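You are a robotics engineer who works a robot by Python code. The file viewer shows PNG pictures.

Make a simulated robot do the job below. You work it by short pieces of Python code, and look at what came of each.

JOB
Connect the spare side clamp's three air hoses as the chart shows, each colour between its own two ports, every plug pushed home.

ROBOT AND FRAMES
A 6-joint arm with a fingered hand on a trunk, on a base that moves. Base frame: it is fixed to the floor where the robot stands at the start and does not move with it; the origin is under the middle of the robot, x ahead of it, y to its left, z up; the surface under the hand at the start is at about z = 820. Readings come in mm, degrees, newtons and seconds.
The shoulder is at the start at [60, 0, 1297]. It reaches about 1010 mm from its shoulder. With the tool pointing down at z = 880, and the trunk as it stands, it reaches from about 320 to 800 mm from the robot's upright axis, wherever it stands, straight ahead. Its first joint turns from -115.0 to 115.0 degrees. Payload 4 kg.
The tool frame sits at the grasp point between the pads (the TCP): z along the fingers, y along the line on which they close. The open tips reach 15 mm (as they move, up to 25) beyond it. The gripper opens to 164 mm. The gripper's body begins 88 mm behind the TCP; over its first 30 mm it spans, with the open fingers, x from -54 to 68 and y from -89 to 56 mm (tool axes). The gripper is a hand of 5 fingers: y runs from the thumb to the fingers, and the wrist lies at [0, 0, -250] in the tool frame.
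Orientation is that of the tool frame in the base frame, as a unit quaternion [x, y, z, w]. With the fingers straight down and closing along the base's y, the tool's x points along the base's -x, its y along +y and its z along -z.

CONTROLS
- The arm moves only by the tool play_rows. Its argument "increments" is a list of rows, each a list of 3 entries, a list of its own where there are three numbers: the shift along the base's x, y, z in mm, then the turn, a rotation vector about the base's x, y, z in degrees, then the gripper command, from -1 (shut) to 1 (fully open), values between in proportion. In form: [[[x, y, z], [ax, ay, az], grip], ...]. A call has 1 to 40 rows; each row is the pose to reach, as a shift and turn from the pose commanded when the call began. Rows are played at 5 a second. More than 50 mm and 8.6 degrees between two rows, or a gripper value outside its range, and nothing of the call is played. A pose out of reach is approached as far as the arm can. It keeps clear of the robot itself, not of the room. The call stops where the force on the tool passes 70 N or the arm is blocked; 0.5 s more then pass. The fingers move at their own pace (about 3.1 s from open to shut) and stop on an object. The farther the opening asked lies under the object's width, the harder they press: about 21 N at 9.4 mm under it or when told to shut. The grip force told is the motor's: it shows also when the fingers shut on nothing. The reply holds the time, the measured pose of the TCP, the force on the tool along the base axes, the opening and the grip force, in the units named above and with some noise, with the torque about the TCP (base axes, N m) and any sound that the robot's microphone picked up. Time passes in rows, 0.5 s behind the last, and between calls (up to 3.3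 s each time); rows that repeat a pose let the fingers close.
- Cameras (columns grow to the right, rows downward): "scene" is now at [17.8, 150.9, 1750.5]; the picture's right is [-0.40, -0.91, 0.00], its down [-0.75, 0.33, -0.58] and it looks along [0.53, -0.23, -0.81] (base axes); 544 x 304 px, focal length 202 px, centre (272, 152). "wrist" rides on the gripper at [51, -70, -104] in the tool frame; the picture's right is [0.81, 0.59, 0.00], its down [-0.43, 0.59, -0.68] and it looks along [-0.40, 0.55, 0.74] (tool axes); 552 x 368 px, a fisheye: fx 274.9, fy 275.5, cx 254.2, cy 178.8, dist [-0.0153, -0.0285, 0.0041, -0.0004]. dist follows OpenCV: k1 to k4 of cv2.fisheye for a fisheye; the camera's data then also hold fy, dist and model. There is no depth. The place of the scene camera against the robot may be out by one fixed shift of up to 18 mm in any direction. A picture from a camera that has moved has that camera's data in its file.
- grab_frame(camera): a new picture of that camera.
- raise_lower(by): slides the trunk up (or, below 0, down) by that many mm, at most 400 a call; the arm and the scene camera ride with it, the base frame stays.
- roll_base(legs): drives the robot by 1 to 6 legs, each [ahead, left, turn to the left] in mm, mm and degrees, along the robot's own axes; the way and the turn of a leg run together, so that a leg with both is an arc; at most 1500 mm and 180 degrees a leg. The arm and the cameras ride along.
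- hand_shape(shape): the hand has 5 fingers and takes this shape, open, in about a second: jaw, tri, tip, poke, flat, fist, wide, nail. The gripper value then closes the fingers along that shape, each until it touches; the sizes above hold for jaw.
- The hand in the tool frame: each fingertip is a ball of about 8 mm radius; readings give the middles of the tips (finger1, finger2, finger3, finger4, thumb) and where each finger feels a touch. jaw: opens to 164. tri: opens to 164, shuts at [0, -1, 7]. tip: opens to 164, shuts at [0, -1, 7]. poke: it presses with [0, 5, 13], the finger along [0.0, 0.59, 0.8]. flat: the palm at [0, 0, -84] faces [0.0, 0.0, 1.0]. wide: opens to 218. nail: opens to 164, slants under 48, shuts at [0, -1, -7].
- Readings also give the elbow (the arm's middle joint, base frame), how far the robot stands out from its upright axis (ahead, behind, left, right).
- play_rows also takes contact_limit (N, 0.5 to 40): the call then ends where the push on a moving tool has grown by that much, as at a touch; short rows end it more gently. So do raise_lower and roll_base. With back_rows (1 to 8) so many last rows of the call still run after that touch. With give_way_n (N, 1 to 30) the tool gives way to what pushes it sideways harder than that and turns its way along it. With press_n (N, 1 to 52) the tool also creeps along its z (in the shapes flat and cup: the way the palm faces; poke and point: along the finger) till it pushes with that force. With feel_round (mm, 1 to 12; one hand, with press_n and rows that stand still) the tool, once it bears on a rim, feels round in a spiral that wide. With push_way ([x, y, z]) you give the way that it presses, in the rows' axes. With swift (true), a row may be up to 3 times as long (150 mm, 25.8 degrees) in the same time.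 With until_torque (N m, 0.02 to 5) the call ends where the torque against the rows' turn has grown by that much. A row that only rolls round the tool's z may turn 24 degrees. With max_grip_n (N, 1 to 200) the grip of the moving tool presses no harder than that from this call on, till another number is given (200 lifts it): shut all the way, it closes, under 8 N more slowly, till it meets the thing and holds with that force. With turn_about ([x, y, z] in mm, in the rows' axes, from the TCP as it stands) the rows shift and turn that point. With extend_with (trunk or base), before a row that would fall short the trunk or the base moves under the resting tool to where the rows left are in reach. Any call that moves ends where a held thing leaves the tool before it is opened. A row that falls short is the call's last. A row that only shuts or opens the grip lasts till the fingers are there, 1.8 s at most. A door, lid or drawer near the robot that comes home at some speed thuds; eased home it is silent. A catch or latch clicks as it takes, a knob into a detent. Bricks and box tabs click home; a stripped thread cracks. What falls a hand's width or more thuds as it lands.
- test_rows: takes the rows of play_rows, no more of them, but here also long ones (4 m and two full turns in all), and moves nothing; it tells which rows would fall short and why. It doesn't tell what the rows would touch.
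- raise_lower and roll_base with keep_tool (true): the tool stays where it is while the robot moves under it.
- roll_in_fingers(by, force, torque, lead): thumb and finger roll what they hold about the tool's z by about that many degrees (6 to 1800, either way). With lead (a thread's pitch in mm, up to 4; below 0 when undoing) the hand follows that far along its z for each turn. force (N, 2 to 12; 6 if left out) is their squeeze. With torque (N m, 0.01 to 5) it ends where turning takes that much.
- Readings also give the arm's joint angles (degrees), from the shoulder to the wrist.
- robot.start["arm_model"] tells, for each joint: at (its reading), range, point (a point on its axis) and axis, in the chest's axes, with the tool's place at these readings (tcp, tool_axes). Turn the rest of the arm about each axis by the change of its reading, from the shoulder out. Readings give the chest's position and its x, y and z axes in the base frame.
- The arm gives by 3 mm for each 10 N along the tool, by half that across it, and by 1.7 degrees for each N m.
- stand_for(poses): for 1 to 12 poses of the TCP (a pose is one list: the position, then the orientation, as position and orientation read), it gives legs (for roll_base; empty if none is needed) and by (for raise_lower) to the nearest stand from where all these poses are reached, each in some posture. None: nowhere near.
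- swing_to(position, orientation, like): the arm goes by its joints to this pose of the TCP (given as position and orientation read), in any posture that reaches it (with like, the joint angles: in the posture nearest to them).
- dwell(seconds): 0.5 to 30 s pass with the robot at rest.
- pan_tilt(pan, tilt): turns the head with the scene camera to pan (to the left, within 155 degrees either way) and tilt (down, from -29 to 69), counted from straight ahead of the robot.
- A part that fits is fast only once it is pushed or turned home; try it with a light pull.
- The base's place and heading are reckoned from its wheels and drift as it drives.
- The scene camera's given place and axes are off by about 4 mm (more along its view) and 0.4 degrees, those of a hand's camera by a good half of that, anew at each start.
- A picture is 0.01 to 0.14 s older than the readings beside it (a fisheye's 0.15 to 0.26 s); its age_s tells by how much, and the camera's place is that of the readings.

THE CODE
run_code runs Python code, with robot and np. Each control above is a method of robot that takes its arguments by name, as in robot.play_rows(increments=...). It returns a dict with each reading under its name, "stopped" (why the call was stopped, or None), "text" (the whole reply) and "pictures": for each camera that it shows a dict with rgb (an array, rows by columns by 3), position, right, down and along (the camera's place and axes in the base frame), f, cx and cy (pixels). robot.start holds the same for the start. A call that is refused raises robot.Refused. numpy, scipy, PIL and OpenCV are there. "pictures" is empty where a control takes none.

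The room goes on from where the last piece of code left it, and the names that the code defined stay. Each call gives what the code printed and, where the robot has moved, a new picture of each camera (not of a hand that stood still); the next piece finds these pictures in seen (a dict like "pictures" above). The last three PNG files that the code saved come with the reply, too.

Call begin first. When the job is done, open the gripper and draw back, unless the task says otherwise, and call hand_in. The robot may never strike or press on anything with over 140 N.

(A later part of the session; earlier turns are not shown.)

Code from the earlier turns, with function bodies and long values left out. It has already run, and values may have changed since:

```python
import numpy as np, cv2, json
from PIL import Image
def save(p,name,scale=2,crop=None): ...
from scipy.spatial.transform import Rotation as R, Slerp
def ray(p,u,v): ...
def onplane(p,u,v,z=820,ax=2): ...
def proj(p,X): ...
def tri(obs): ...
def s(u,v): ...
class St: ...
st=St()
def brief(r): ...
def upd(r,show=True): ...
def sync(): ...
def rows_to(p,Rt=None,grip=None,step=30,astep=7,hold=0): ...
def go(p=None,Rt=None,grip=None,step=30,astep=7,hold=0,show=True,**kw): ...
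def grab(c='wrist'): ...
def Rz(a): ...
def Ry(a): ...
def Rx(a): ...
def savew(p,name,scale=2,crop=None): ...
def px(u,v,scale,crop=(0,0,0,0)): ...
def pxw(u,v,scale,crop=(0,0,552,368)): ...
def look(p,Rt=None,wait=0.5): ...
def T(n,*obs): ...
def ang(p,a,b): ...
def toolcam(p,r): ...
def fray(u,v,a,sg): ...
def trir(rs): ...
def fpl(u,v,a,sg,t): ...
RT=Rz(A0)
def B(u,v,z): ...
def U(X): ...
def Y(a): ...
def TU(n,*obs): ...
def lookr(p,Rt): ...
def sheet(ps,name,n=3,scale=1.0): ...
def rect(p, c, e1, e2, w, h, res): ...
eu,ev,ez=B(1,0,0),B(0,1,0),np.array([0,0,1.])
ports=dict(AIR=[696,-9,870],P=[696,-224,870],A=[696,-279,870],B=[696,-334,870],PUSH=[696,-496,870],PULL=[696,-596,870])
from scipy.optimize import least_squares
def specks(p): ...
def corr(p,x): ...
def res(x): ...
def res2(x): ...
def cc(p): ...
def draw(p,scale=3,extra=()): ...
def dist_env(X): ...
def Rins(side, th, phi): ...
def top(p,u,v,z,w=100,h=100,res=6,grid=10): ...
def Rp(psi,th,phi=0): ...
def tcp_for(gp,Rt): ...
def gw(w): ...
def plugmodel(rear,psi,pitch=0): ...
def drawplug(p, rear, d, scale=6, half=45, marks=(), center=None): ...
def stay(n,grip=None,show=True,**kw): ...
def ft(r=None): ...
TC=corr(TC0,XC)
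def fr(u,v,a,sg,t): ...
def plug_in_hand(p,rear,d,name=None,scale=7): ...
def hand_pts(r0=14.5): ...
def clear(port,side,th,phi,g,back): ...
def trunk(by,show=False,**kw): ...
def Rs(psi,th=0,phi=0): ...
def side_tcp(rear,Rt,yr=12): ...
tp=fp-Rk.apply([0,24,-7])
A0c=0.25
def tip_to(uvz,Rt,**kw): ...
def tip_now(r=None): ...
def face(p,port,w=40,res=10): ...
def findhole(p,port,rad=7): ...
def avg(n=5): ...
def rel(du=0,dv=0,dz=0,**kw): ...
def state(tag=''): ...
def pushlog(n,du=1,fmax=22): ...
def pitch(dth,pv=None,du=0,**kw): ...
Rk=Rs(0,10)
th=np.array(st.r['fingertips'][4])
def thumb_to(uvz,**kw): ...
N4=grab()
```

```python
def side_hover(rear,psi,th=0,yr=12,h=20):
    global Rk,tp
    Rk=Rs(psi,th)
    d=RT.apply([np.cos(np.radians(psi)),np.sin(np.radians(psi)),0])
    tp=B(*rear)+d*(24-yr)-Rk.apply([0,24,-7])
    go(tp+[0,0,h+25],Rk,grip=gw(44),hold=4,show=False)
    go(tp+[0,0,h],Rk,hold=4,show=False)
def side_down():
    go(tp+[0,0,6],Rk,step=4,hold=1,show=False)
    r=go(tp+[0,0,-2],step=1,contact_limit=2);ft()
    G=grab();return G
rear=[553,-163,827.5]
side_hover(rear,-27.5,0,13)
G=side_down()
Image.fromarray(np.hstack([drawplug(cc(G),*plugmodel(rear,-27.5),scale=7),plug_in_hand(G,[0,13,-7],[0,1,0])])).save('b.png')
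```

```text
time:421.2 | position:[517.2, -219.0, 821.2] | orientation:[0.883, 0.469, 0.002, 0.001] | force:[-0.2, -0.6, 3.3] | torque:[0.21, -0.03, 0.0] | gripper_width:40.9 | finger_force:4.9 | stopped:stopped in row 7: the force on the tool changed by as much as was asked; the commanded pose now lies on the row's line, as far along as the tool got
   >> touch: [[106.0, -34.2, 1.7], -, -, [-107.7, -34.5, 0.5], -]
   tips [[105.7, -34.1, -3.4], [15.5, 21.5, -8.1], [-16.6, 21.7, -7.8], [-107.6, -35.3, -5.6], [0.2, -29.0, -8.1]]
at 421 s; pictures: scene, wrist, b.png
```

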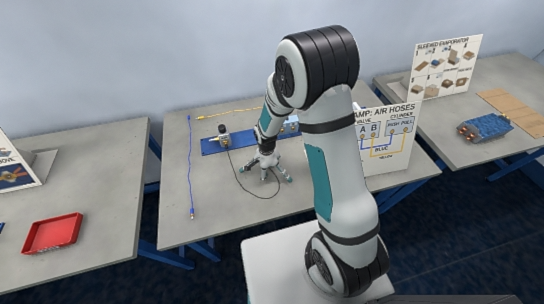

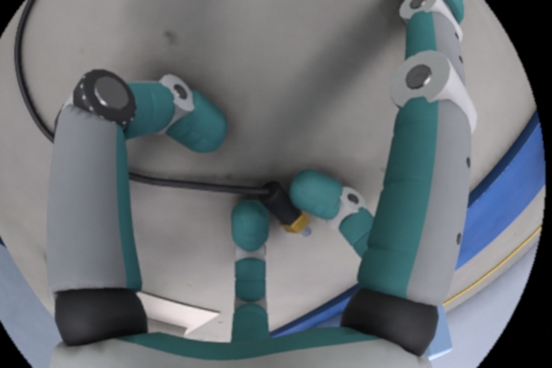

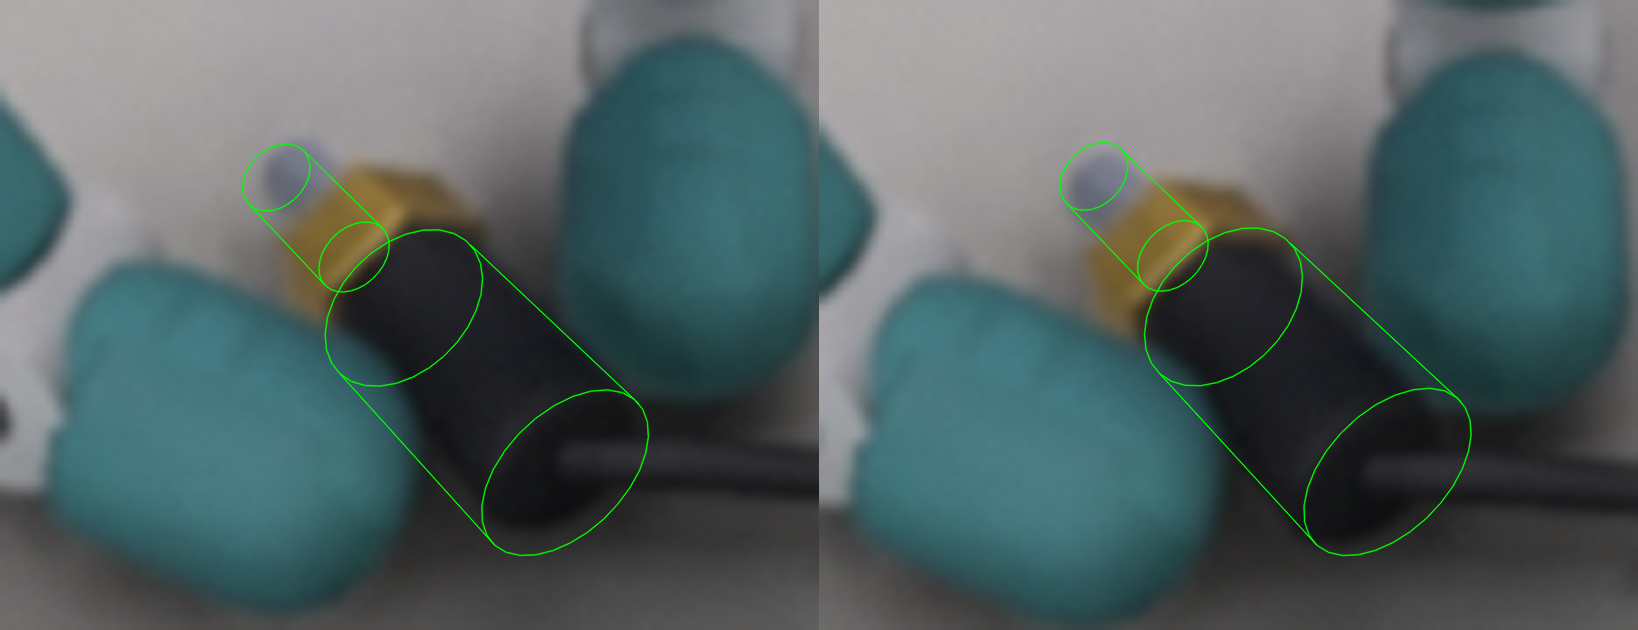

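```python
for w in(34,28,22):
    r=stay(4,gw(w),max_grip_n=6);ft()
go(st.p+[0,0,6],step=1.5,hold=1);ft()
L5=grab()
go(st.p+[0,0,36],step=6,hold=3);ft()
L6=grab()
Image.fromarray(np.hstack([plug_in_hand(G,[0,10,-7],[0,1,0]) for G in(L5,L6)])).save('b.png')
```

```text
time:422.7 | position:[517.9, -219.2, 820.3] | orientation:[0.883, 0.469, 0.001, 0.001] | force:[0.2, 0.5, 0.8] | torque:[-0.01, -0.01, -0.01] | gripper_width:33.5 | finger_force:0.0 | stopped:None
   tips [[109.7, -35.7, -9.4], [15.2, 19.3, -7.4], [-14.5, 20.4, -7.0], [-112.2, -37.0, -9.9], [0.4, -24.8, -6.6]]
time:424.2 | position:[517.8, -219.1, 820.5] | orientation:[0.883, 0.469, 0.001, 0.001] | force:[0.0, 0.0, 1.2] | torque:[-0.01, -0.06, 0.04] | gripper_width:28.2 | finger_force:0.1 | stopped:None
   >> touch: [-, [6.8, 19.0, -5.4], [-9.1, 17.9, -2.7], -, -]
   tips [[112.5, -36.5, -11.0], [14.7, 18.6, -6.8], [-13.6, 18.3, -7.1], [-111.0, -36.5, -9.9], [0.0, -21.7, -6.7]]
time:426.2 | position:[518.3, -219.0, 822.6] | orientation:[0.884, 0.468, -0.001, -0.001] | force:[-1.5, 0.6, 6.3] | torque:[0.07, 0.21, 0.01] | gripper_width:25.3 | finger_force:6.1 | stopped:None
   >> touch: [[103.3, -33.1, 2.8], [7.4, 15.1, -7.2], [-7.0, 14.3, -6.7], [-103.5, -34.1, 3.4], -]
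   tips [[103.6, -33.3, -3.3], [12.4, 14.8, -8.1], [-13.0, 14.9, -7.9], [-102.9, -33.6, -3.2], [0.0, -16.5, -9.9]]
time:427.7 | position:[518.3, -219.7, 827.9] | orientation:[0.884, 0.468, 0.0, 0.0] | force:[-0.3, -0.2, 5.2] | torque:[0.01, 0.14, 0.01] | gripper_width:25.3 | finger_force:6.4 | stopped:None
   >> touch: [[93.5, -30.7, 9.1], [6.6, 15.2, -6.6], [-6.7, 15.1, -6.3], [-94.6, -31.4, 9.6], -]
   tips [[94.7, -31.1, 1.6], [12.4, 14.8, -8.1], [-13.0, 14.9, -7.9], [-94.2, -31.7, 1.5], [0.0, -16.5, -9.9]]
time:429.6 | position:[518.2, -218.8, 863.4] | orientation:[0.883, 0.469, 0.001, 0.001] | force:[0.1, -0.3, 0.0] | torque:[0.0, -0.02, 0.01] | gripper_width:25.3 | finger_force:6.1 | stopped:None
   >> touch: [-, [7.6, 15.1, -8.4], [-6.9, 14.9, -6.8], -, -]
   tips [[88.8, -28.8, 4.6], [12.4, 14.8, -8.1], [-13.0, 14.9, -7.9], [-89.1, -28.7, 4.4], [0.0, -16.5, -9.9]]
at 430 s; pictures: scene, wrist, b.png
```

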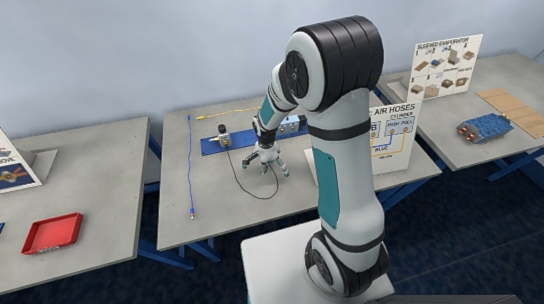

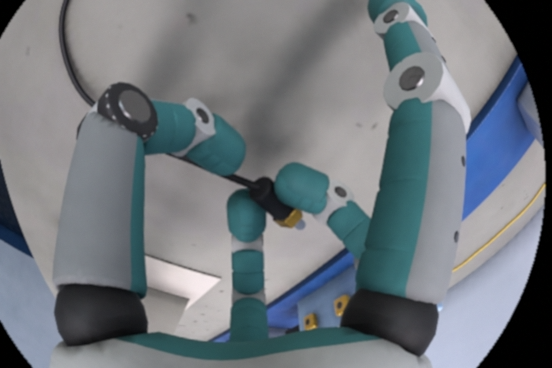

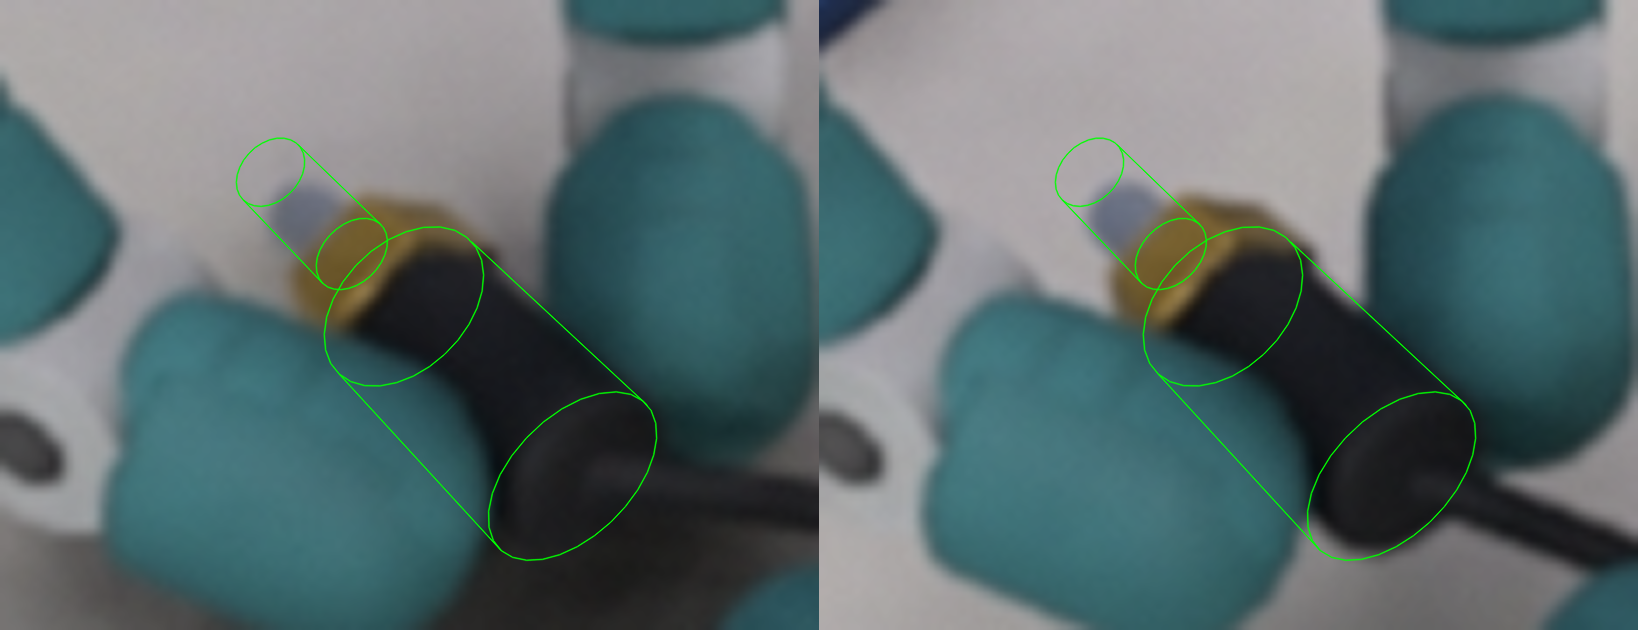

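```python
CZ=(235,160,335,260);SZ=9
def zoom(G,name=None,model=None):
    im=cv2.resize(G['rgb'][CZ[1]:CZ[3],CZ[0]:CZ[2]],None,fx=SZ,fy=SZ,interpolation=cv2.INTER_CUBIC)
    im=(255*(im/255.)**0.75).astype(np.uint8)
    if model is not None:
        rear,d=model
        def P(X): return np.round((proj(TC,X)-[CZ[0],CZ[1]]+.5)*SZ*8-4).astype(np.int32)
        w=np.cross(d,rear+d*20-TC['position']);w/=np.linalg.norm(w);w2=np.cross(d,w);a=np.linspace(0,2*np.pi,30)[:,None]
        for s0,s1,rr in[(0,22,6.6),(30,43.5,3.0)]:
            for sg in(1,-1): cv2.polylines(im,[P(np.array([rear+d*s0+sg*rr*w,rear+d*s1+sg*rr*w]))],False,(0,255,0),1,cv2.LINE_AA,3)
            for s in(s0,s1): cv2.polylines(im,[P(rear+d*s+rr*(np.cos(a)*w+np.sin(a)*w2))],False,(0,255,0),1,cv2.LINE_AA,3)
    im=im[::-1,::-1]
    if name: Image.fromarray(im).save(name)
    return im
def fitplug(prear,ptip,contact):
    a=np.array(pxw(*prear,SZ,CZ));b=np.array(pxw(*ptip,SZ,CZ));c=np.array(contact,float)
    def dd(x): return np.array([np.sin(x[3])*np.cos(x[4]),np.cos(x[3])*np.cos(x[4]),np.sin(x[4])])
    def f(x):
        d=dd(x);e=(c-x[:3]);e=e-d*(e@d)
        return np.concatenate([(proj(TC,x[:3])-a)/.5,(proj(TC,x[:3]+43.5*d)-b)/.5,e/.7])
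    s=least_squares(f,[0,9,-7,0,0]);x=s.x
    print('rear',x[:3],'yaw(to +x)',round(np.degrees(x[3]),1),'pitch(nose to +z)',round(np.degrees(x[4]),1),'tip',x[:3]+43.5*dd(x),'res',s.fun)
    return x[:3],dd(x)
def contact_mid(n=4):
    cs=[]
    for i in range(n):
        r=robot.dwell(seconds=0.5);t=r.get('touch')
        if t and t[1] and t[2]: cs.append((np.array(t[1])+t[2])/2)
    st.r=r;return np.mean(cs,0)
cm=contact_mid();print(cm)
G=grab();zoom(G,'a.png');
```

```text
[ 0.3 14.9 -7.5]
at 432 s; pictures: scene, wrist, a.png
```

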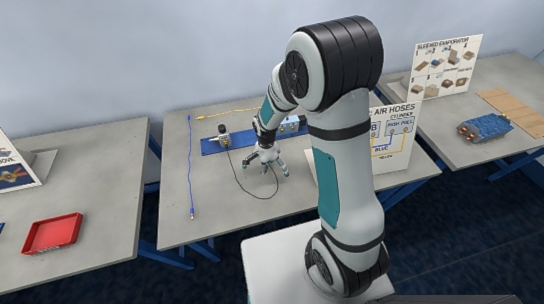

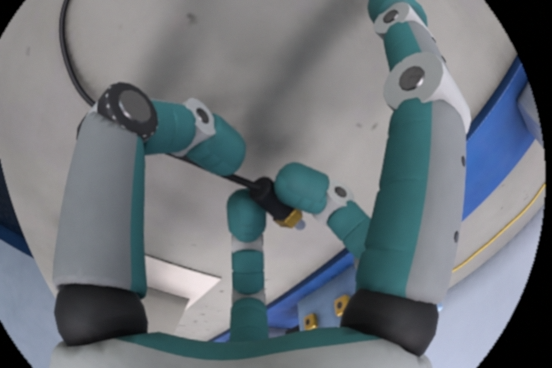

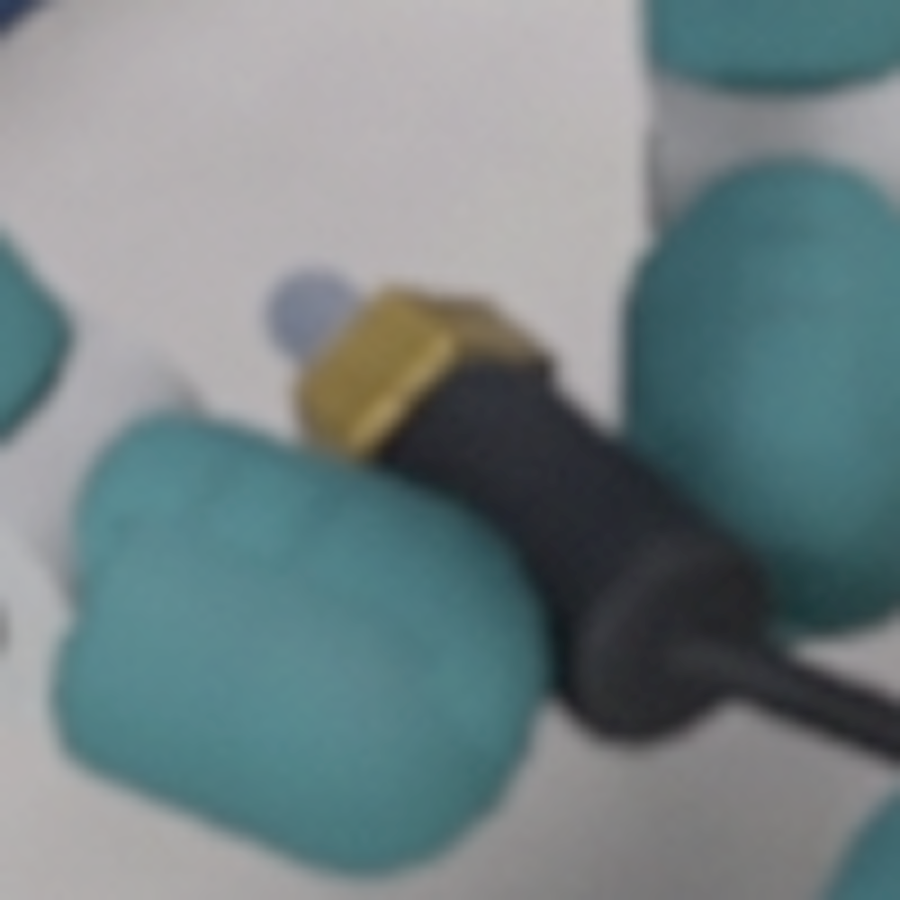

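```python
PR,PD=fitplug((671,642),(311,311),cm)
zoom(G,'a.png',(PR,PD))
def Rfor(d,extra=0,phi=0):
    # tool orientation that makes in-hand axis d point along the port axis
    Ra,_=R.align_vectors([[0,1,0]],[d])
    return Rs(A0c,extra,phi)*Ra
TIP=PR+43.5*PD;Rk=Rfor(PD);print(U(Rk.apply([0,0,-1]))*100)
tip_to([640,-218,878],Rk,step=12,astep=4,hold=3,show=False);M1=grab()
tip_to([670,-218.5,871],Rk,step=8,hold=3);M2=grab()
print(findhole(M1,'P'),findhole(M2,'P'))
Image.fromarray(np.hstack([face(M1,'P'),face(M2,'P')])).save('b.png')
zoom(M2,'c.png',(PR,PD));ft()
```

```text
rear [ 0.   8.7 -8.6] yaw(to +x) -2.4 pitch(nose to +z) 7.7 tip [-1.8 51.8 -2.8] res [ 0.2 -0.2  0.  -0.   0.7 -0.   0.4]
[-13.4  -0.3  99.1]
time:435.4 | position:[591.0, -289.5, 861.2] | orientation:[0.732, 0.678, 0.043, 0.052] | force:[-0.2, 0.5, 0.2] | torque:[0.01, 0.0, -0.03] | gripper_width:25.3 | finger_force:6.4 | stopped:None
   >> touch: [-, [7.0, 15.1, -7.0], [-7.3, 14.9, -7.3], -, -]
(array([ 693.5, -218.2,  874.1]), array([329.1, 244.2]), np.float64(-67.72267490741372)) (array([ 693.5, -217.4,  873.1]), array([316.5, 238.9]), np.float64(-66.0825944672517))
   tips [[88.8, -28.8, 4.6], [12.4, 14.8, -8.1], [-13.0, 14.9, -7.9], [-89.1, -28.7, 4.4], [0.0, -16.5, -9.9]]
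at 435 s; pictures: scene, wrist, a.png, b.png, c.png
```

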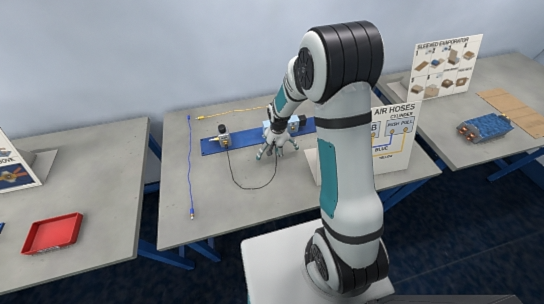

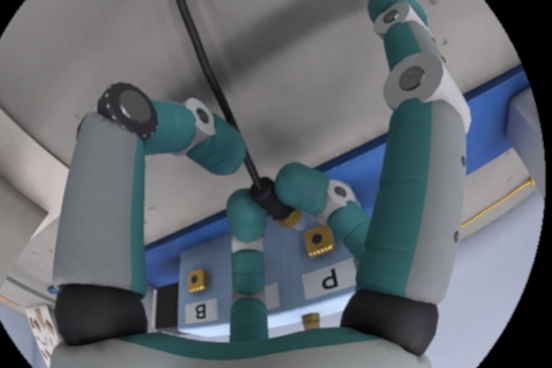

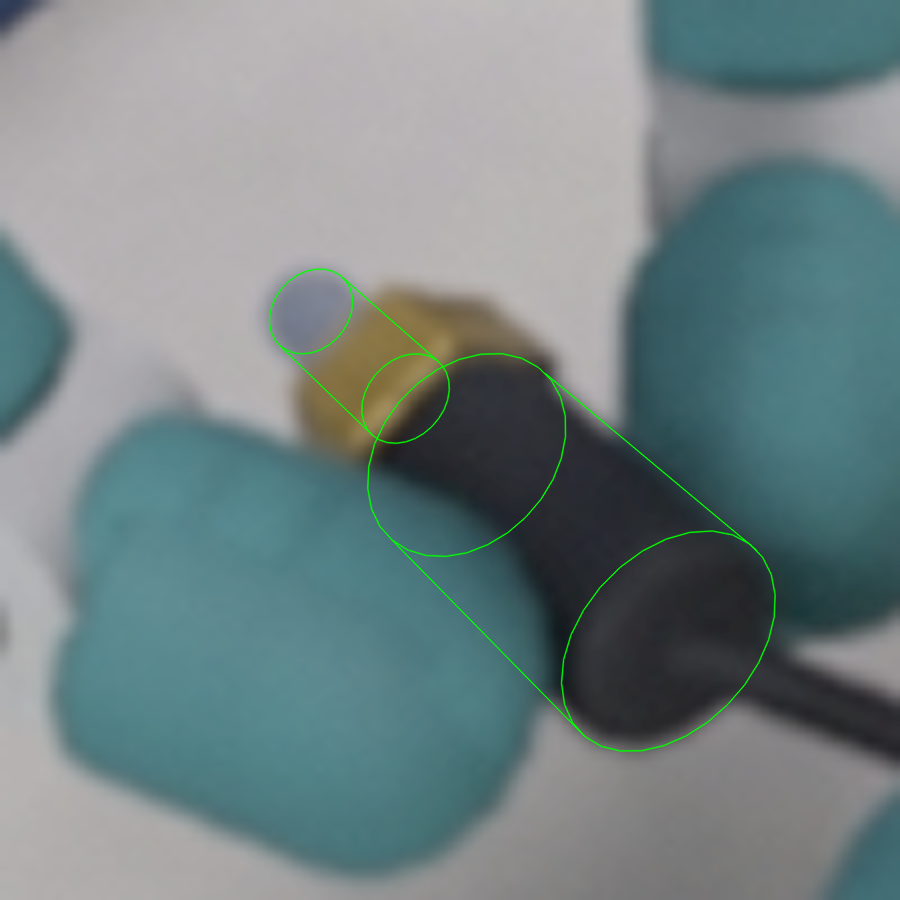

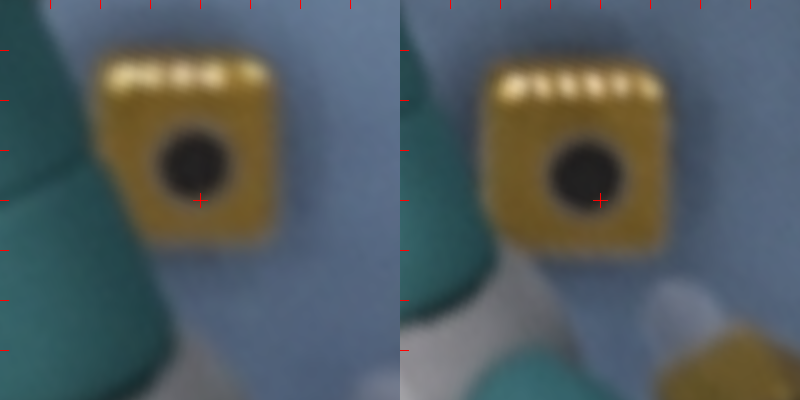

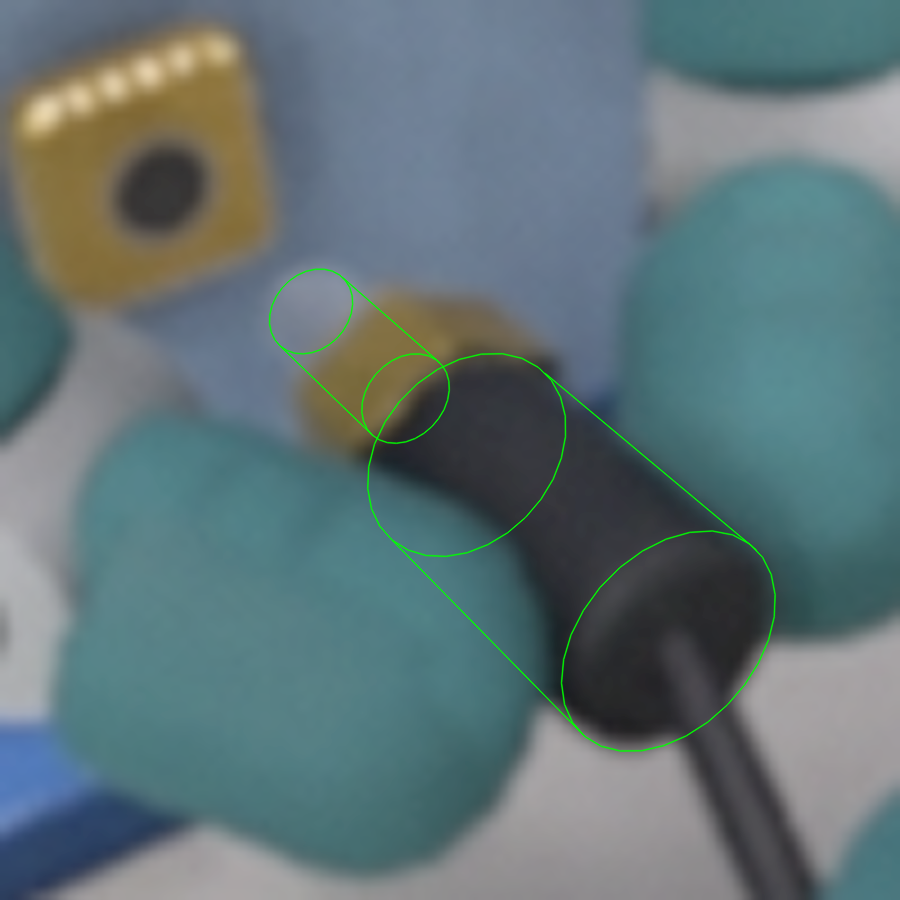

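```python
ZH=870.8
def hole_z(p,port):
    X,uv,sc=findhole(p,port);return U(onplane(cc(p),*uv,z=ZH))
est=[hole_z(M1,'P'),hole_z(M2,'P')]
for i in range(3): est.append(hole_z(grab(),'P'))
print(np.array(est))
ports['P']=np.mean(est[1:],0)
p_,q_,f_=avg(5);print('cmd err',U(p_-st.p),(q_*st.R.inv()).as_rotvec(degrees=True))
st.p,st.R=p_,q_
tip_to(ports['P']-[4,0,0],Rk,step=4,hold=3);M3=grab();state()
def zoom2(G,model,dist,name=None):
    # mark where the tip would land after going dist along the port axis
    im=zoom(G,None,model).copy()
    du=st.R.inv().apply(eu);X=model[0]+43.5*model[1]+du*dist
    u,v=proj(TC,X);x=(CZ[2]-u-.5)*SZ;y=(CZ[3]-v-.5)*SZ
    cv2.drawMarker(im,(int(x),int(y)),(255,0,0),cv2.MARKER_CROSS,20,1)
    for e,t in((ev,'v+2'),(ez,'z+2')):
        u,v=proj(TC,X+2*st.R.inv().apply(e));x2=(CZ[2]-u-.5)*SZ;y2=(CZ[3]-v-.5)*SZ
        cv2.line(im,(int(x),int(y)),(int(x2),int(y2)),(255,255,0),1)
    if name: Image.fromarray(im).save(name)
    return im
zoom2(M3,(PR,PD),4,'a.png');
```

```text
[[ 700.5 -220.   870.8]
 [ 698.  -218.8  870.8]
 [ 698.  -218.8  870.8]
 [ 698.  -218.8  870.8]
 [ 698.  -218.8  870.8]]
cmd err [ 1.7  0.5 -0.1] [-0.3 -0.  -0.4]
time:439.8 | position:[612.6, -294.5, 861.0] | orientation:[0.729, 0.681, 0.046, 0.049] | force:[-0.4, -0.3, 0.0] | torque:[0.0, 0.0, 0.0] | gripper_width:25.3 | finger_force:6.2 | stopped:None
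   >> touch: [-, [7.4, 15.1, -7.9], [-6.8, 15.0, -7.1], -, -]
 tip [ 693.8 -220.3  870.8] F [ 0.1 -0.  -0.1] touch [None, [6.8, 15.7, -8.2], [-7.4, 14.7, -6.7], None, None]
at 441 s; pictures: scene, wrist, a.png
```

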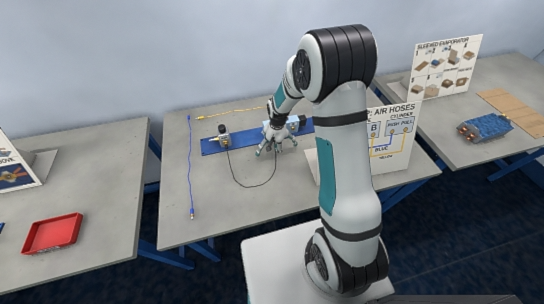

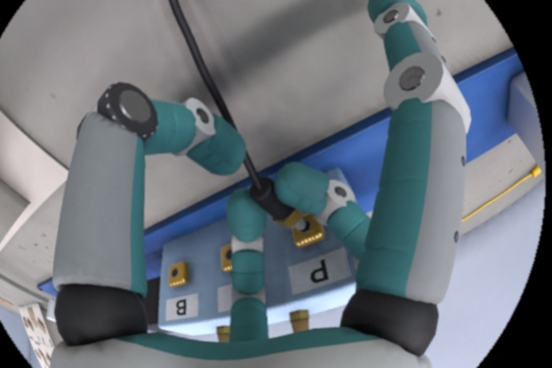

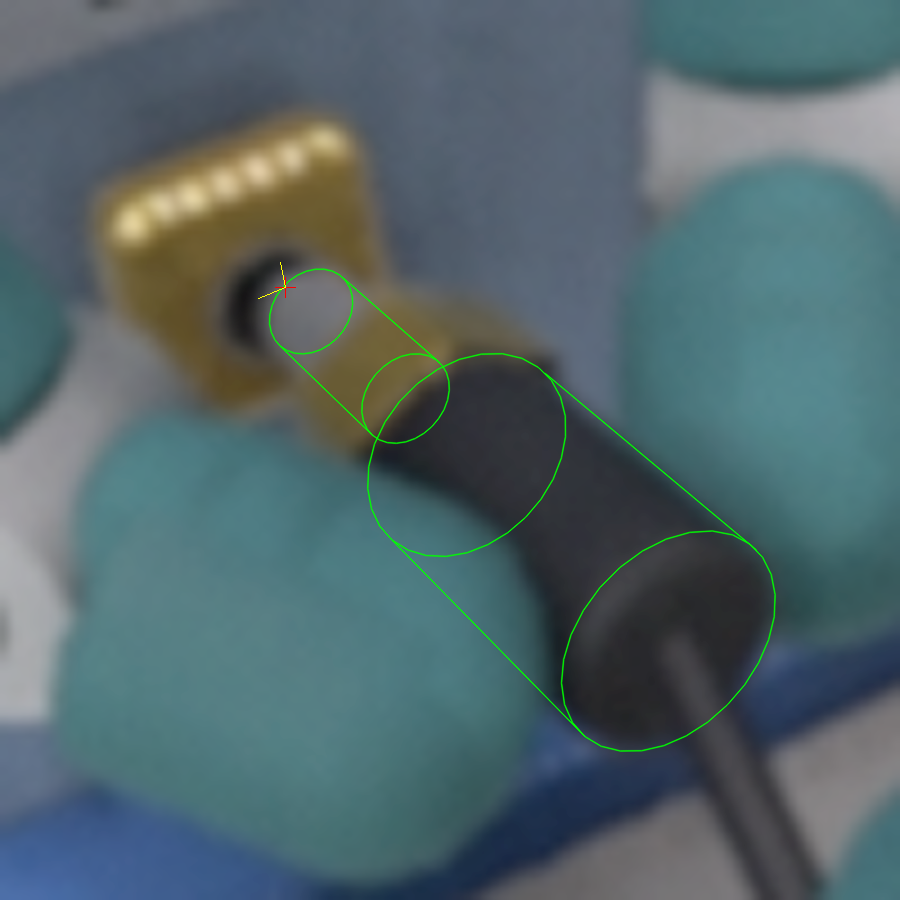

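```python
rel(0,0.8,-0.7,hold=1,show=False)
r=rel(13,step=1,contact_limit=3.5);state();ft()
M4=grab();zoom2(M4,(PR,PD),0,'a.png');
```

```text
time:444.7 | position:[619.0, -294.3, 860.2] | orientation:[0.731, 0.679, 0.046, 0.05] | force:[-3.4, 0.1, -0.1] | torque:[-0.02, -0.1, -0.11] | gripper_width:20.9 | finger_force:0.0 | stopped:stopped in row 12: the force on the tool changed by as much as was asked; the commanded pose now lies on the row's line, as far along as the tool got
   >> touch: [-, [7.2, 16.0, -5.8], [-7.3, 15.2, -5.3], -, -]
 tip [ 700.  -219.8  869.8] F [-3.8 -0.6 -0.4] touch [None, [6.9, 16.2, -6.0], [-7.1, 15.1, -5.4], None, None]
   tips [[112.9, -35.9, -10.9], [12.0, 16.2, -7.0], [-11.4, 15.1, -7.0], [-111.9, -36.1, -11.4], [0.9, -20.1, -7.4]]
at 446 s; pictures: scene, wrist, a.png
```

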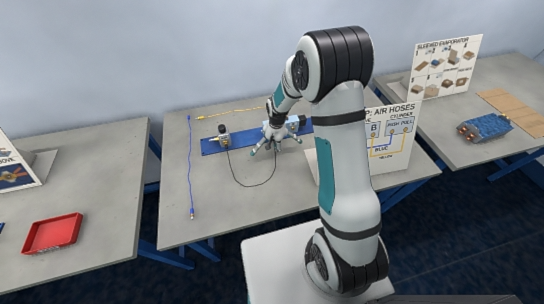

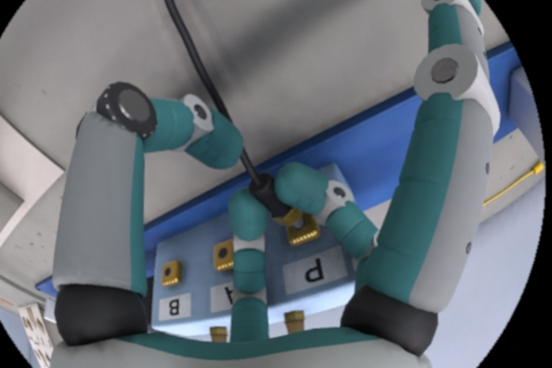

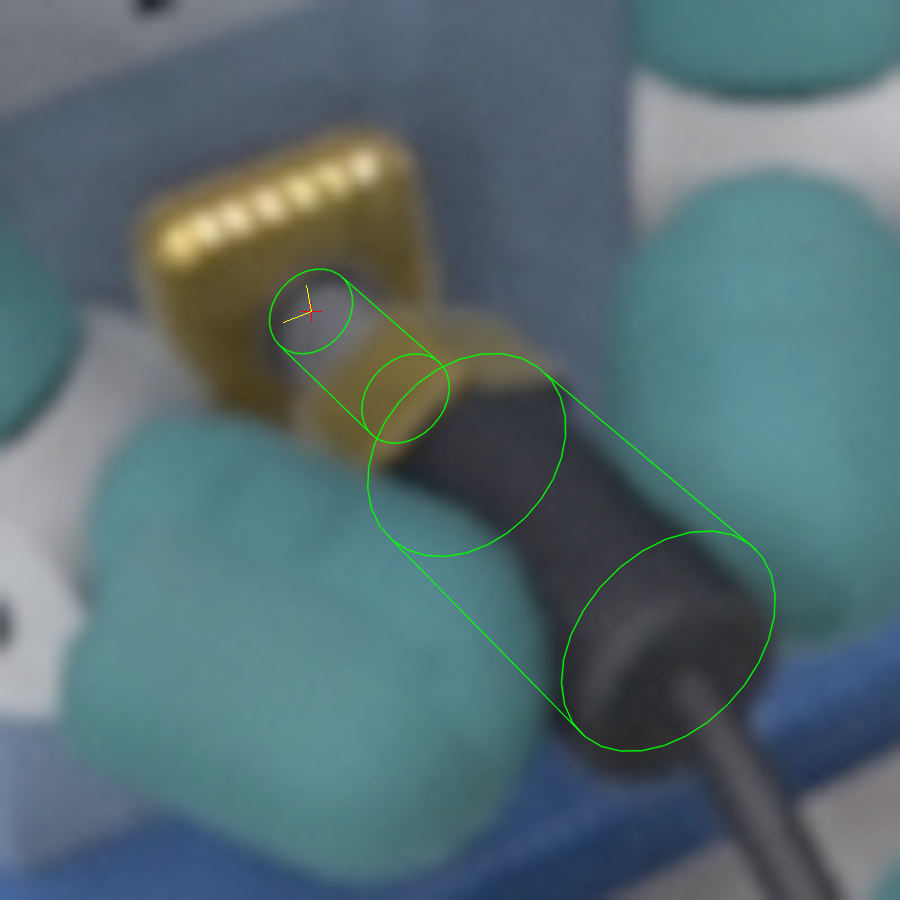

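```python
PV=np.array([0,15.5,-5.7]);TIP=np.array([-1,52,-1.5])
def log(r,tag=''):
    F=U(r['mean force']);p=U(np.array(r['position'])+R.from_quat(r['orientation']).apply(PV))
    zt=U(R.from_quat(r['orientation']).apply([0,0,-1]))
    print(tag,'pinch',p,'lean',round(np.degrees(np.arcsin(-zt[0])),1),'F',F,'T',U(r['torque'])*100,'w',r['gripper_width'],r['finger_force'],r.get('touch'),r.get('heard'),r['stopped'])
    return F
for i in range(4):
    r=pitch(3,du=1.0,astep=1,hold=3,show=False);F=log(r)
    if np.linalg.norm(F)>10: break
M4=grab();zoom(M4,'a.png');
```

```text
pinch [ 666.8 -218.5  868.7] lean 10.5 F [-3.1 -0.2 -0.9] T [ 6.6  3.8 -2. ] w 22.8 0.0 [None, [7.5, 15.4, -5.8], [-7.4, 14.9, -6.3], None, None] None None
 pinch [ 665.4 -218.7  867.5] lean 13.4 F [-4.2 -0.6 -1.4] T [ 0.1 -1.  -2. ] w 22.8 0.0 [None, [6.1, 15.0, -5.9], [-6.1, 15.0, -5.8], None, None] None None
 pinch [ 666.4 -219.   866.7] lean 16.4 F [-5.3 -0.2 -1.4] T [ 2.7  2.3 -3. ] w 22.0 0.0 [None, [7.4, 14.6, -6.4], [-6.5, 15.1, -5.2], None, None] None None
 pinch [ 666.5 -219.5  867.5] lean 19.1 F [-7.1 -0.8 -1.9] T [ 2.   0.2 -1. ] w 22.0 0.1 [None, [5.4, 15.2, -6.8], [-5.9, 14.5, -6.4], None, None] None None
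at 452 s; pictures: scene, wrist, a.png
```

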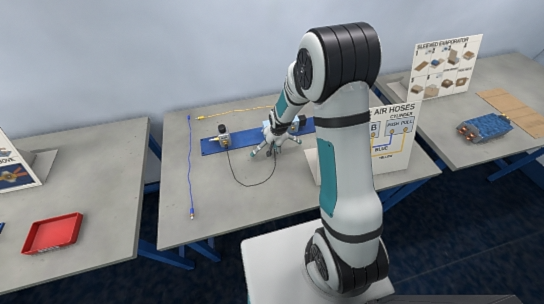

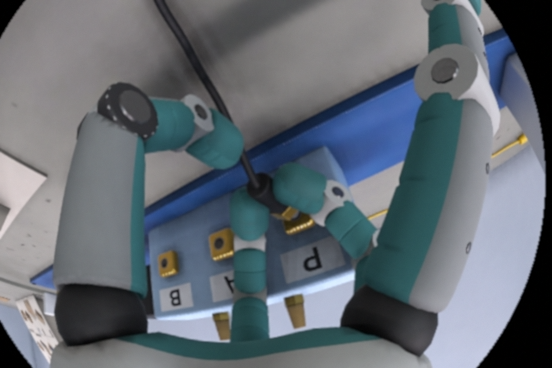

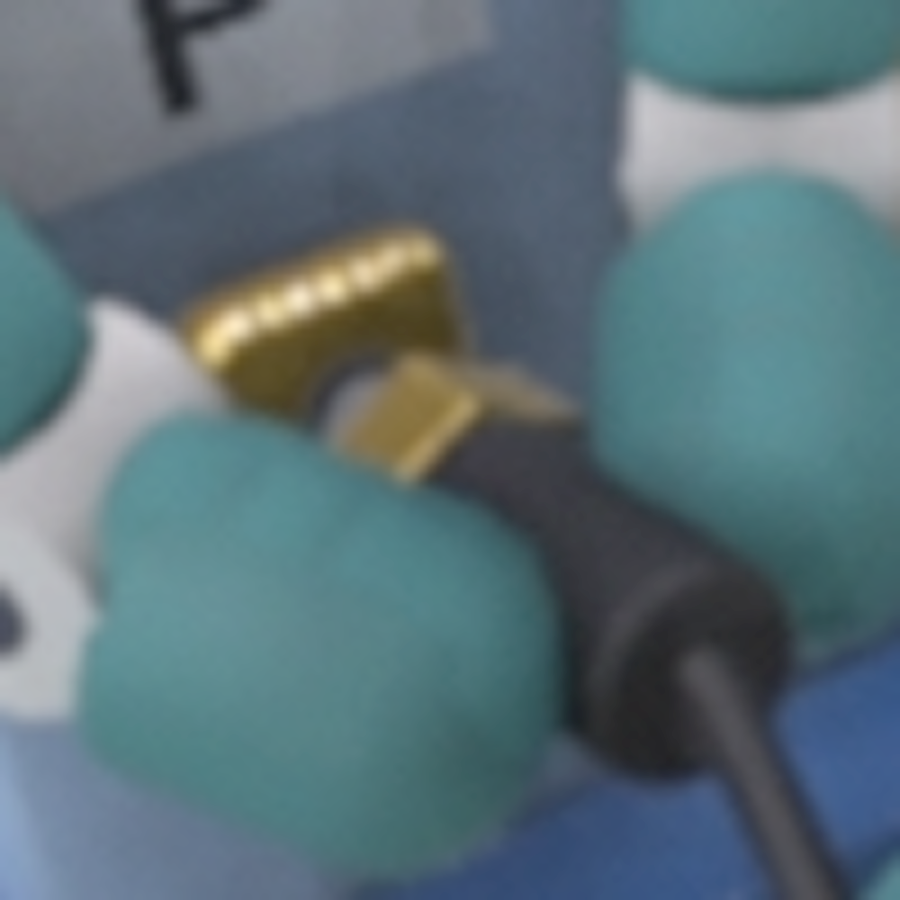

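```python
r=rel(0,0.5,3,step=1,hold=2,show=False);log(r)
r=rel(1,0,0,grip=gw(17),hold=4,show=False);log(r);ft()
def pushlog(n,du=1,fmax=24):
    for i in range(n):
        r=rel(du,hold=2,show=False);F=log(r,i)
        if np.linalg.norm(F)>fmax or r.get('heard') or 'heard' in r['text'] or r['stopped']:
            print([l for l in r['text'].split('\n') if 'heard' in l]);break
pushlog(14)
M4=grab();zoom(M4,'a.png');
```

```text
pinch [ 668.6 -219.2  869.6] lean 19.1 F [-5.7 -0.4 -2.5] T [1.9 1.2 1. ] w 22.0 0.2 [None, [5.8, 14.6, -4.4], [-6.4, 16.8, -4.9], None, None] None None
 pinch [ 671.  -217.2  870. ] lean 19.4 F [-0.8 -0.1 -0.5] T [-0.4  3.   2. ] w 20.3 5.7 [None, [6.1, 12.7, -6.4], [-6.8, 12.7, -6.8], None, None] None None
   tips [[93.0, -31.1, 2.6], [11.5, 12.6, -8.1], [-12.9, 12.4, -8.0], [-93.7, -29.7, 2.7], [0.0, -16.4, -8.7]]
0 pinch [ 671.4 -217.4  870. ] lean 19.4 F [-0.6  0.7 -0.1] T [-3.2  1.6 -1. ] w 20.2 6.0 [None, [5.6, 12.3, -6.8], [-7.6, 13.3, -6.5], None, None] None None
1 pinch [ 672.2 -217.9  869.3] lean 19.4 F [-2.6  0.1 -0.2] T [-0.1  1.   2. ] w 19.5 5.7 [None, [6.0, 11.5, -7.6], [-7.7, 11.9, -7.7], None, None] None None
2 pinch [ 672.2 -218.7  869.9] lean 19.4 F [-3.7  0.3  0.2] T [ 1.1 -0.9  1. ] w 17.2 0.1 [None, [6.7, 11.6, -5.9], [-5.7, 12.1, -5.2], None, None] None None
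3 pinch [ 671.7 -218.3  869.8] lean 19.4 F [-6.2 -0.   0.4] T [-1.6 -3.2 -1. ] w 16.8 0.2 [None, [6.7, 13.1, -5.2], [-6.1, 13.1, -5.3], None, None] None None
4 pinch [ 672.5 -219.3  870.5] lean 19.3 F [-8.3  0.1  0.2] T [-0.1 -8.1  4. ] w 17.9 0.2 [None, [5.7, 13.0, -4.8], [-6.0, 12.7, -3.5], None, None] None None
5 pinch [ 672.6 -219.3  870.1] lean 19.3 F [-9.4  0.2  0.6] T [-0.1 -8.1  5. ] w 17.6 0.1 [None, [5.8, 13.9, -5.7], [-5.8, 13.2, -4.1], None, None] None None
6 pinch [ 673. -219.  870.] lean 19.1 F [-10.8  -0.6   0.4] T [ 0.6 -5.   2. ] w 16.5 0.1 [None, [5.8, 12.1, -4.0], [-6.4, 13.3, -4.9], None, None] None None
7 pinch [ 673.9 -217.   869.4] lean 19.3 F [-10.7   0.2   0.9] T [ -1.8 -10.3   5. ] w 17.5 0.0 [None, [5.0, 12.1, -4.1], [-6.5, 13.1, -5.5], None, None] None None
8 pinch [ 674.4 -216.9  869.5] lean 19.1 F [-12.8  -0.9  -0.2] T [ 2.  -8.8  1. ] w 17.4 0.0 [None, [5.8, 12.6, -4.0], [-6.8, 12.5, -5.1], None, None] None None
9 pinch [ 673.6 -218.6  870. ] lean 19.3 F [-14.9  -0.3   0.1] T [  0.6 -22.1 -10. ] w 16.9 0.1 [None, [6.3, 12.2, -4.3], [-6.0, 12.7, -5.2], None, None] None None
10 pinch [ 673.8 -218.6  870. ] lean 19.3 F [-15.5  -0.2  -0.2] T [  2.5 -20.9 -12. ] w 16.7 0.0 [None, [6.5, 13.1, -3.4], [-6.0, 12.0, -5.4], None, None] None None
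11 pinch [ 674.5 -217.7  870.4] lean 19.4 F [-17.4   0.5  -0.3] T [ -4.9 -35.8 -13. ] w 16.7 0.0 [None, [6.7, 11.5, -5.1], [-6.2, 11.8, -4.6], None, None] None None
12 pinch [ 674.6 -217.7  870.3] lean 19.4 F [-20.    1.9  -0.4] T [ -7.8 -45.2 -15. ] w 16.7 0.1 [None, [6.2, 12.3, -5.3], [-5.8, 12.4, -4.2], None, None] None None
13 pinch [ 675.3 -217.1  870.2] lean 19.7 F [-22.1   1.3   0.6] T [ -2.3 -57.7 -24. ] w 17.2 0.2 [None, [5.7, 11.7, -4.9], [-6.3, 11.2, -5.6], None, None] None None
at 469 s; pictures: scene, wrist, a.png
```

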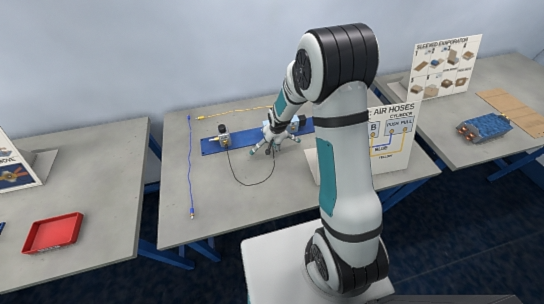

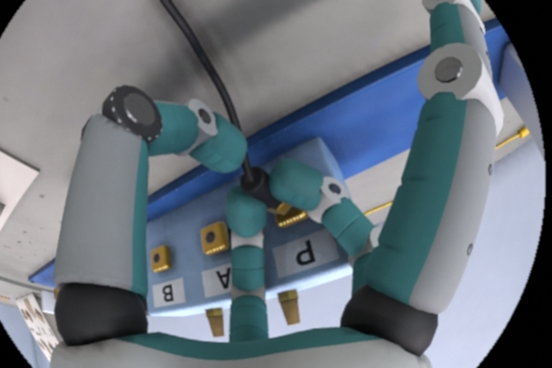

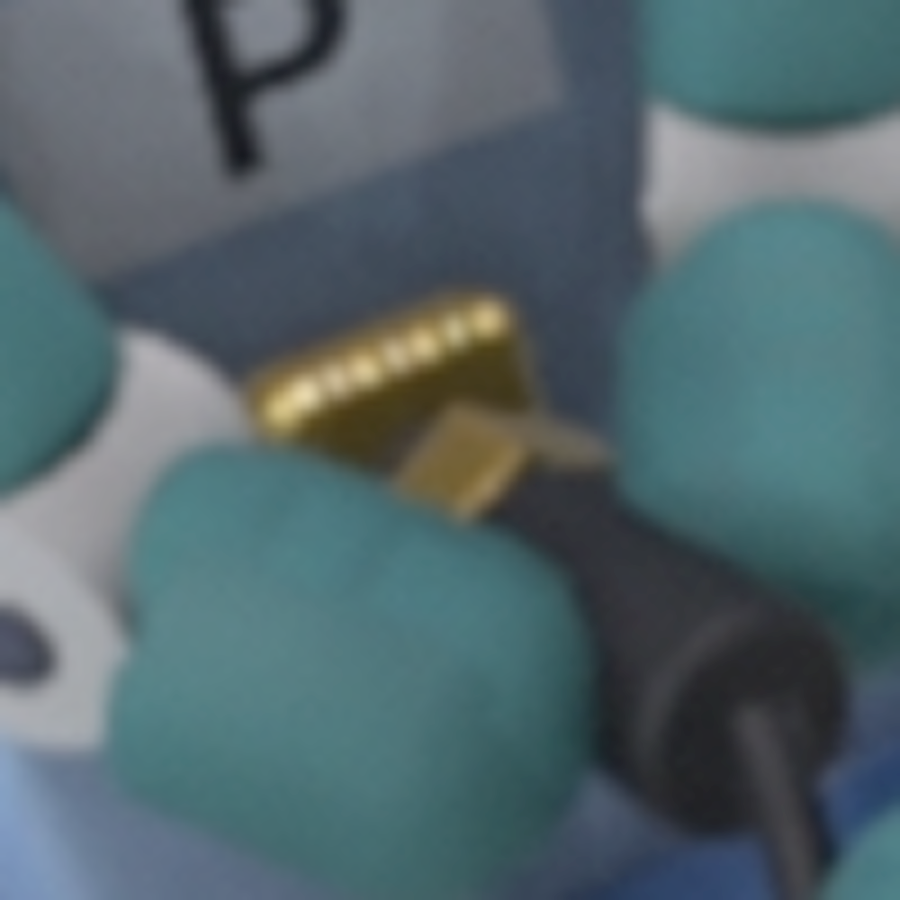

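```python
for i in range(8):
    r=rel(-2,hold=2,show=False);F=log(r)
    if F[0]>-1.5: break
r=rel(-3,grip=gw(26),hold=3,show=False);log(r);ft()
r=rel(-4,grip=gw(36),hold=3,show=False);log(r);ft()
M4=grab();zoom(M4,'a.png');
```

```text
pinch [ 675.  -217.1  870.2] lean 19.6 F [-18.8   1.6  -0.2] T [  1.4 -46.2 -18. ] w 16.6 0.0 [None, [6.6, 11.8, -5.2], [-6.8, 12.2, -4.7], None, None] None None
 pinch [ 673.8 -218.9  869.2] lean 19.6 F [-14.6   1.9  -0.7] T [ -4.2 -32.7 -13. ] w 17.8 0.1 [None, [5.2, 11.9, -5.2], [-5.9, 12.2, -5.0], None, None] None None
 pinch [ 673.6 -218.9  869.1] lean 19.3 F [-11.6   1.4  -0.4] T [ -0.3 -23.2 -13. ] w 17.7 0.1 [None, [5.8, 11.7, -5.5], [-5.1, 12.9, -5.5], None, None] None None
 pinch [ 673.8 -218.8  870.1] lean 19.3 F [-7.5  0.8 -0.6] T [ 2.9 -7.7 -4. ] w 17.6 0.1 [None, [6.1, 12.5, -5.3], [-6.3, 13.5, -4.0], None, None] None None
 pinch [ 671.9 -217.6  869.8] lean 19.2 F [-5.5  0.4 -0.7] T [ 0.2 -2.   1. ] w 17.0 0.2 [None, [6.2, 13.0, -4.5], [-5.3, 13.6, -3.6], None, None] None None
 pinch [ 671.5 -217.4  869.9] lean 19.3 F [-2.1  0.3 -0.5] T [-0.5  4.   3. ] w 16.6 0.1 [None, [6.2, 13.1, -3.7], [-6.1, 13.9, -4.1], None, None] None None
 pinch [ 672.5 -218.6  872. ] lean 19.3 F [ 2.1  0.3 -0.5] T [-0.6  5.   2. ] w 18.2 0.0 [None, [6.9, 14.5, -3.2], [-5.7, 14.1, -3.8], None, None] None None
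 pinch [ 667.7 -217.1  870.5] lean 19.1 F [ 2.   0.  -2.6] T [-1.6 13.9 -2. ] w 28.9 0.2 [None, [6.2, 18.2, -4.9], [-5.4, 18.1, -5.3], None, None] None None
   tips [[112.3, -35.7, -11.2], [12.3, 20.4, -8.2], [-11.3, 19.1, -7.7], [-112.4, -36.9, -10.2], [0.6, -22.1, -6.8]]
 pinch [ 663.8 -218.5  868.5] lean 19.0 F [ 3.3  0.3 -4.2] T [-1.6 22.  -1. ] w 36.4 0.1 [None, [4.9, 21.4, -4.9], [-6.2, 22.4, -5.4], None, None] None None
   tips [[112.3, -35.7, -11.2], [10.4, 23.0, -8.3], [-11.7, 22.8, -8.4], [-112.4, -36.9, -10.2], [-0.2, -25.8, -7.6]]
at 479 s; pictures: scene, wrist, a.png
```

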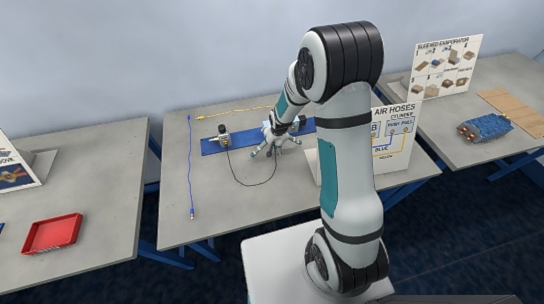

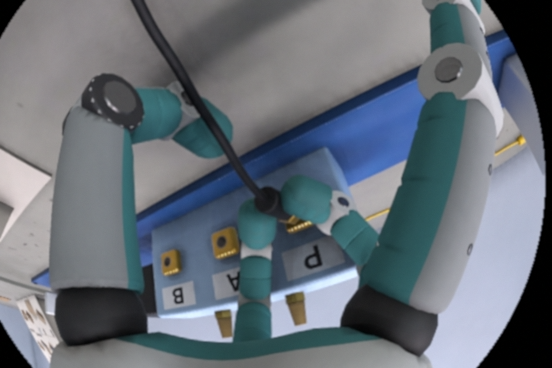

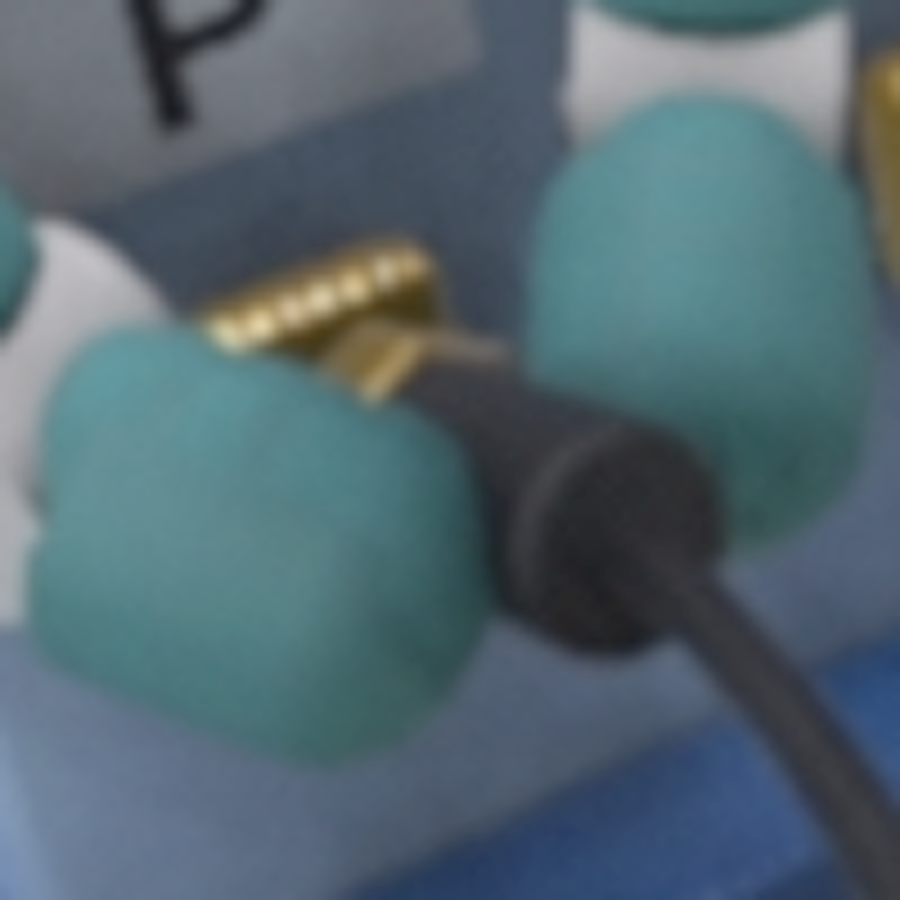

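```python
r=stay(6,show=False);log(r);ft()
r=rel(0,0,-1.5,grip=gw(46),hold=4,show=False);log(r);ft()
M4=grab();zoom(M4,'a.png');
```

```text
pinch [ 664.4 -218.3  869.4] lean 19.5 F [ 3.5  0.2 -3.3] T [ 0.1  8.1 -2. ] w 35.6 0.1 [None, [6.4, 20.8, -5.8], [-6.8, 21.2, -6.0], None, None] None None
   tips [[112.3, -35.7, -11.2], [11.4, 21.3, -7.7], [-11.9, 21.7, -8.4], [-112.4, -36.9, -10.2], [-0.2, -25.8, -7.6]]
 pinch [ 664.8 -217.7  869.4] lean 19.5 F [ 0.2 -0.  -0.3] T [-1.9 -1.2  0. ] w 47.7 0.0 None None None
   tips [[112.3, -35.7, -11.2], [16.8, 25.7, -6.8], [-17.3, 25.3, -7.6], [-112.4, -36.9, -10.2], [-0.1, -30.8, -6.9]]
at 482 s; pictures: scene, wrist, a.png
```

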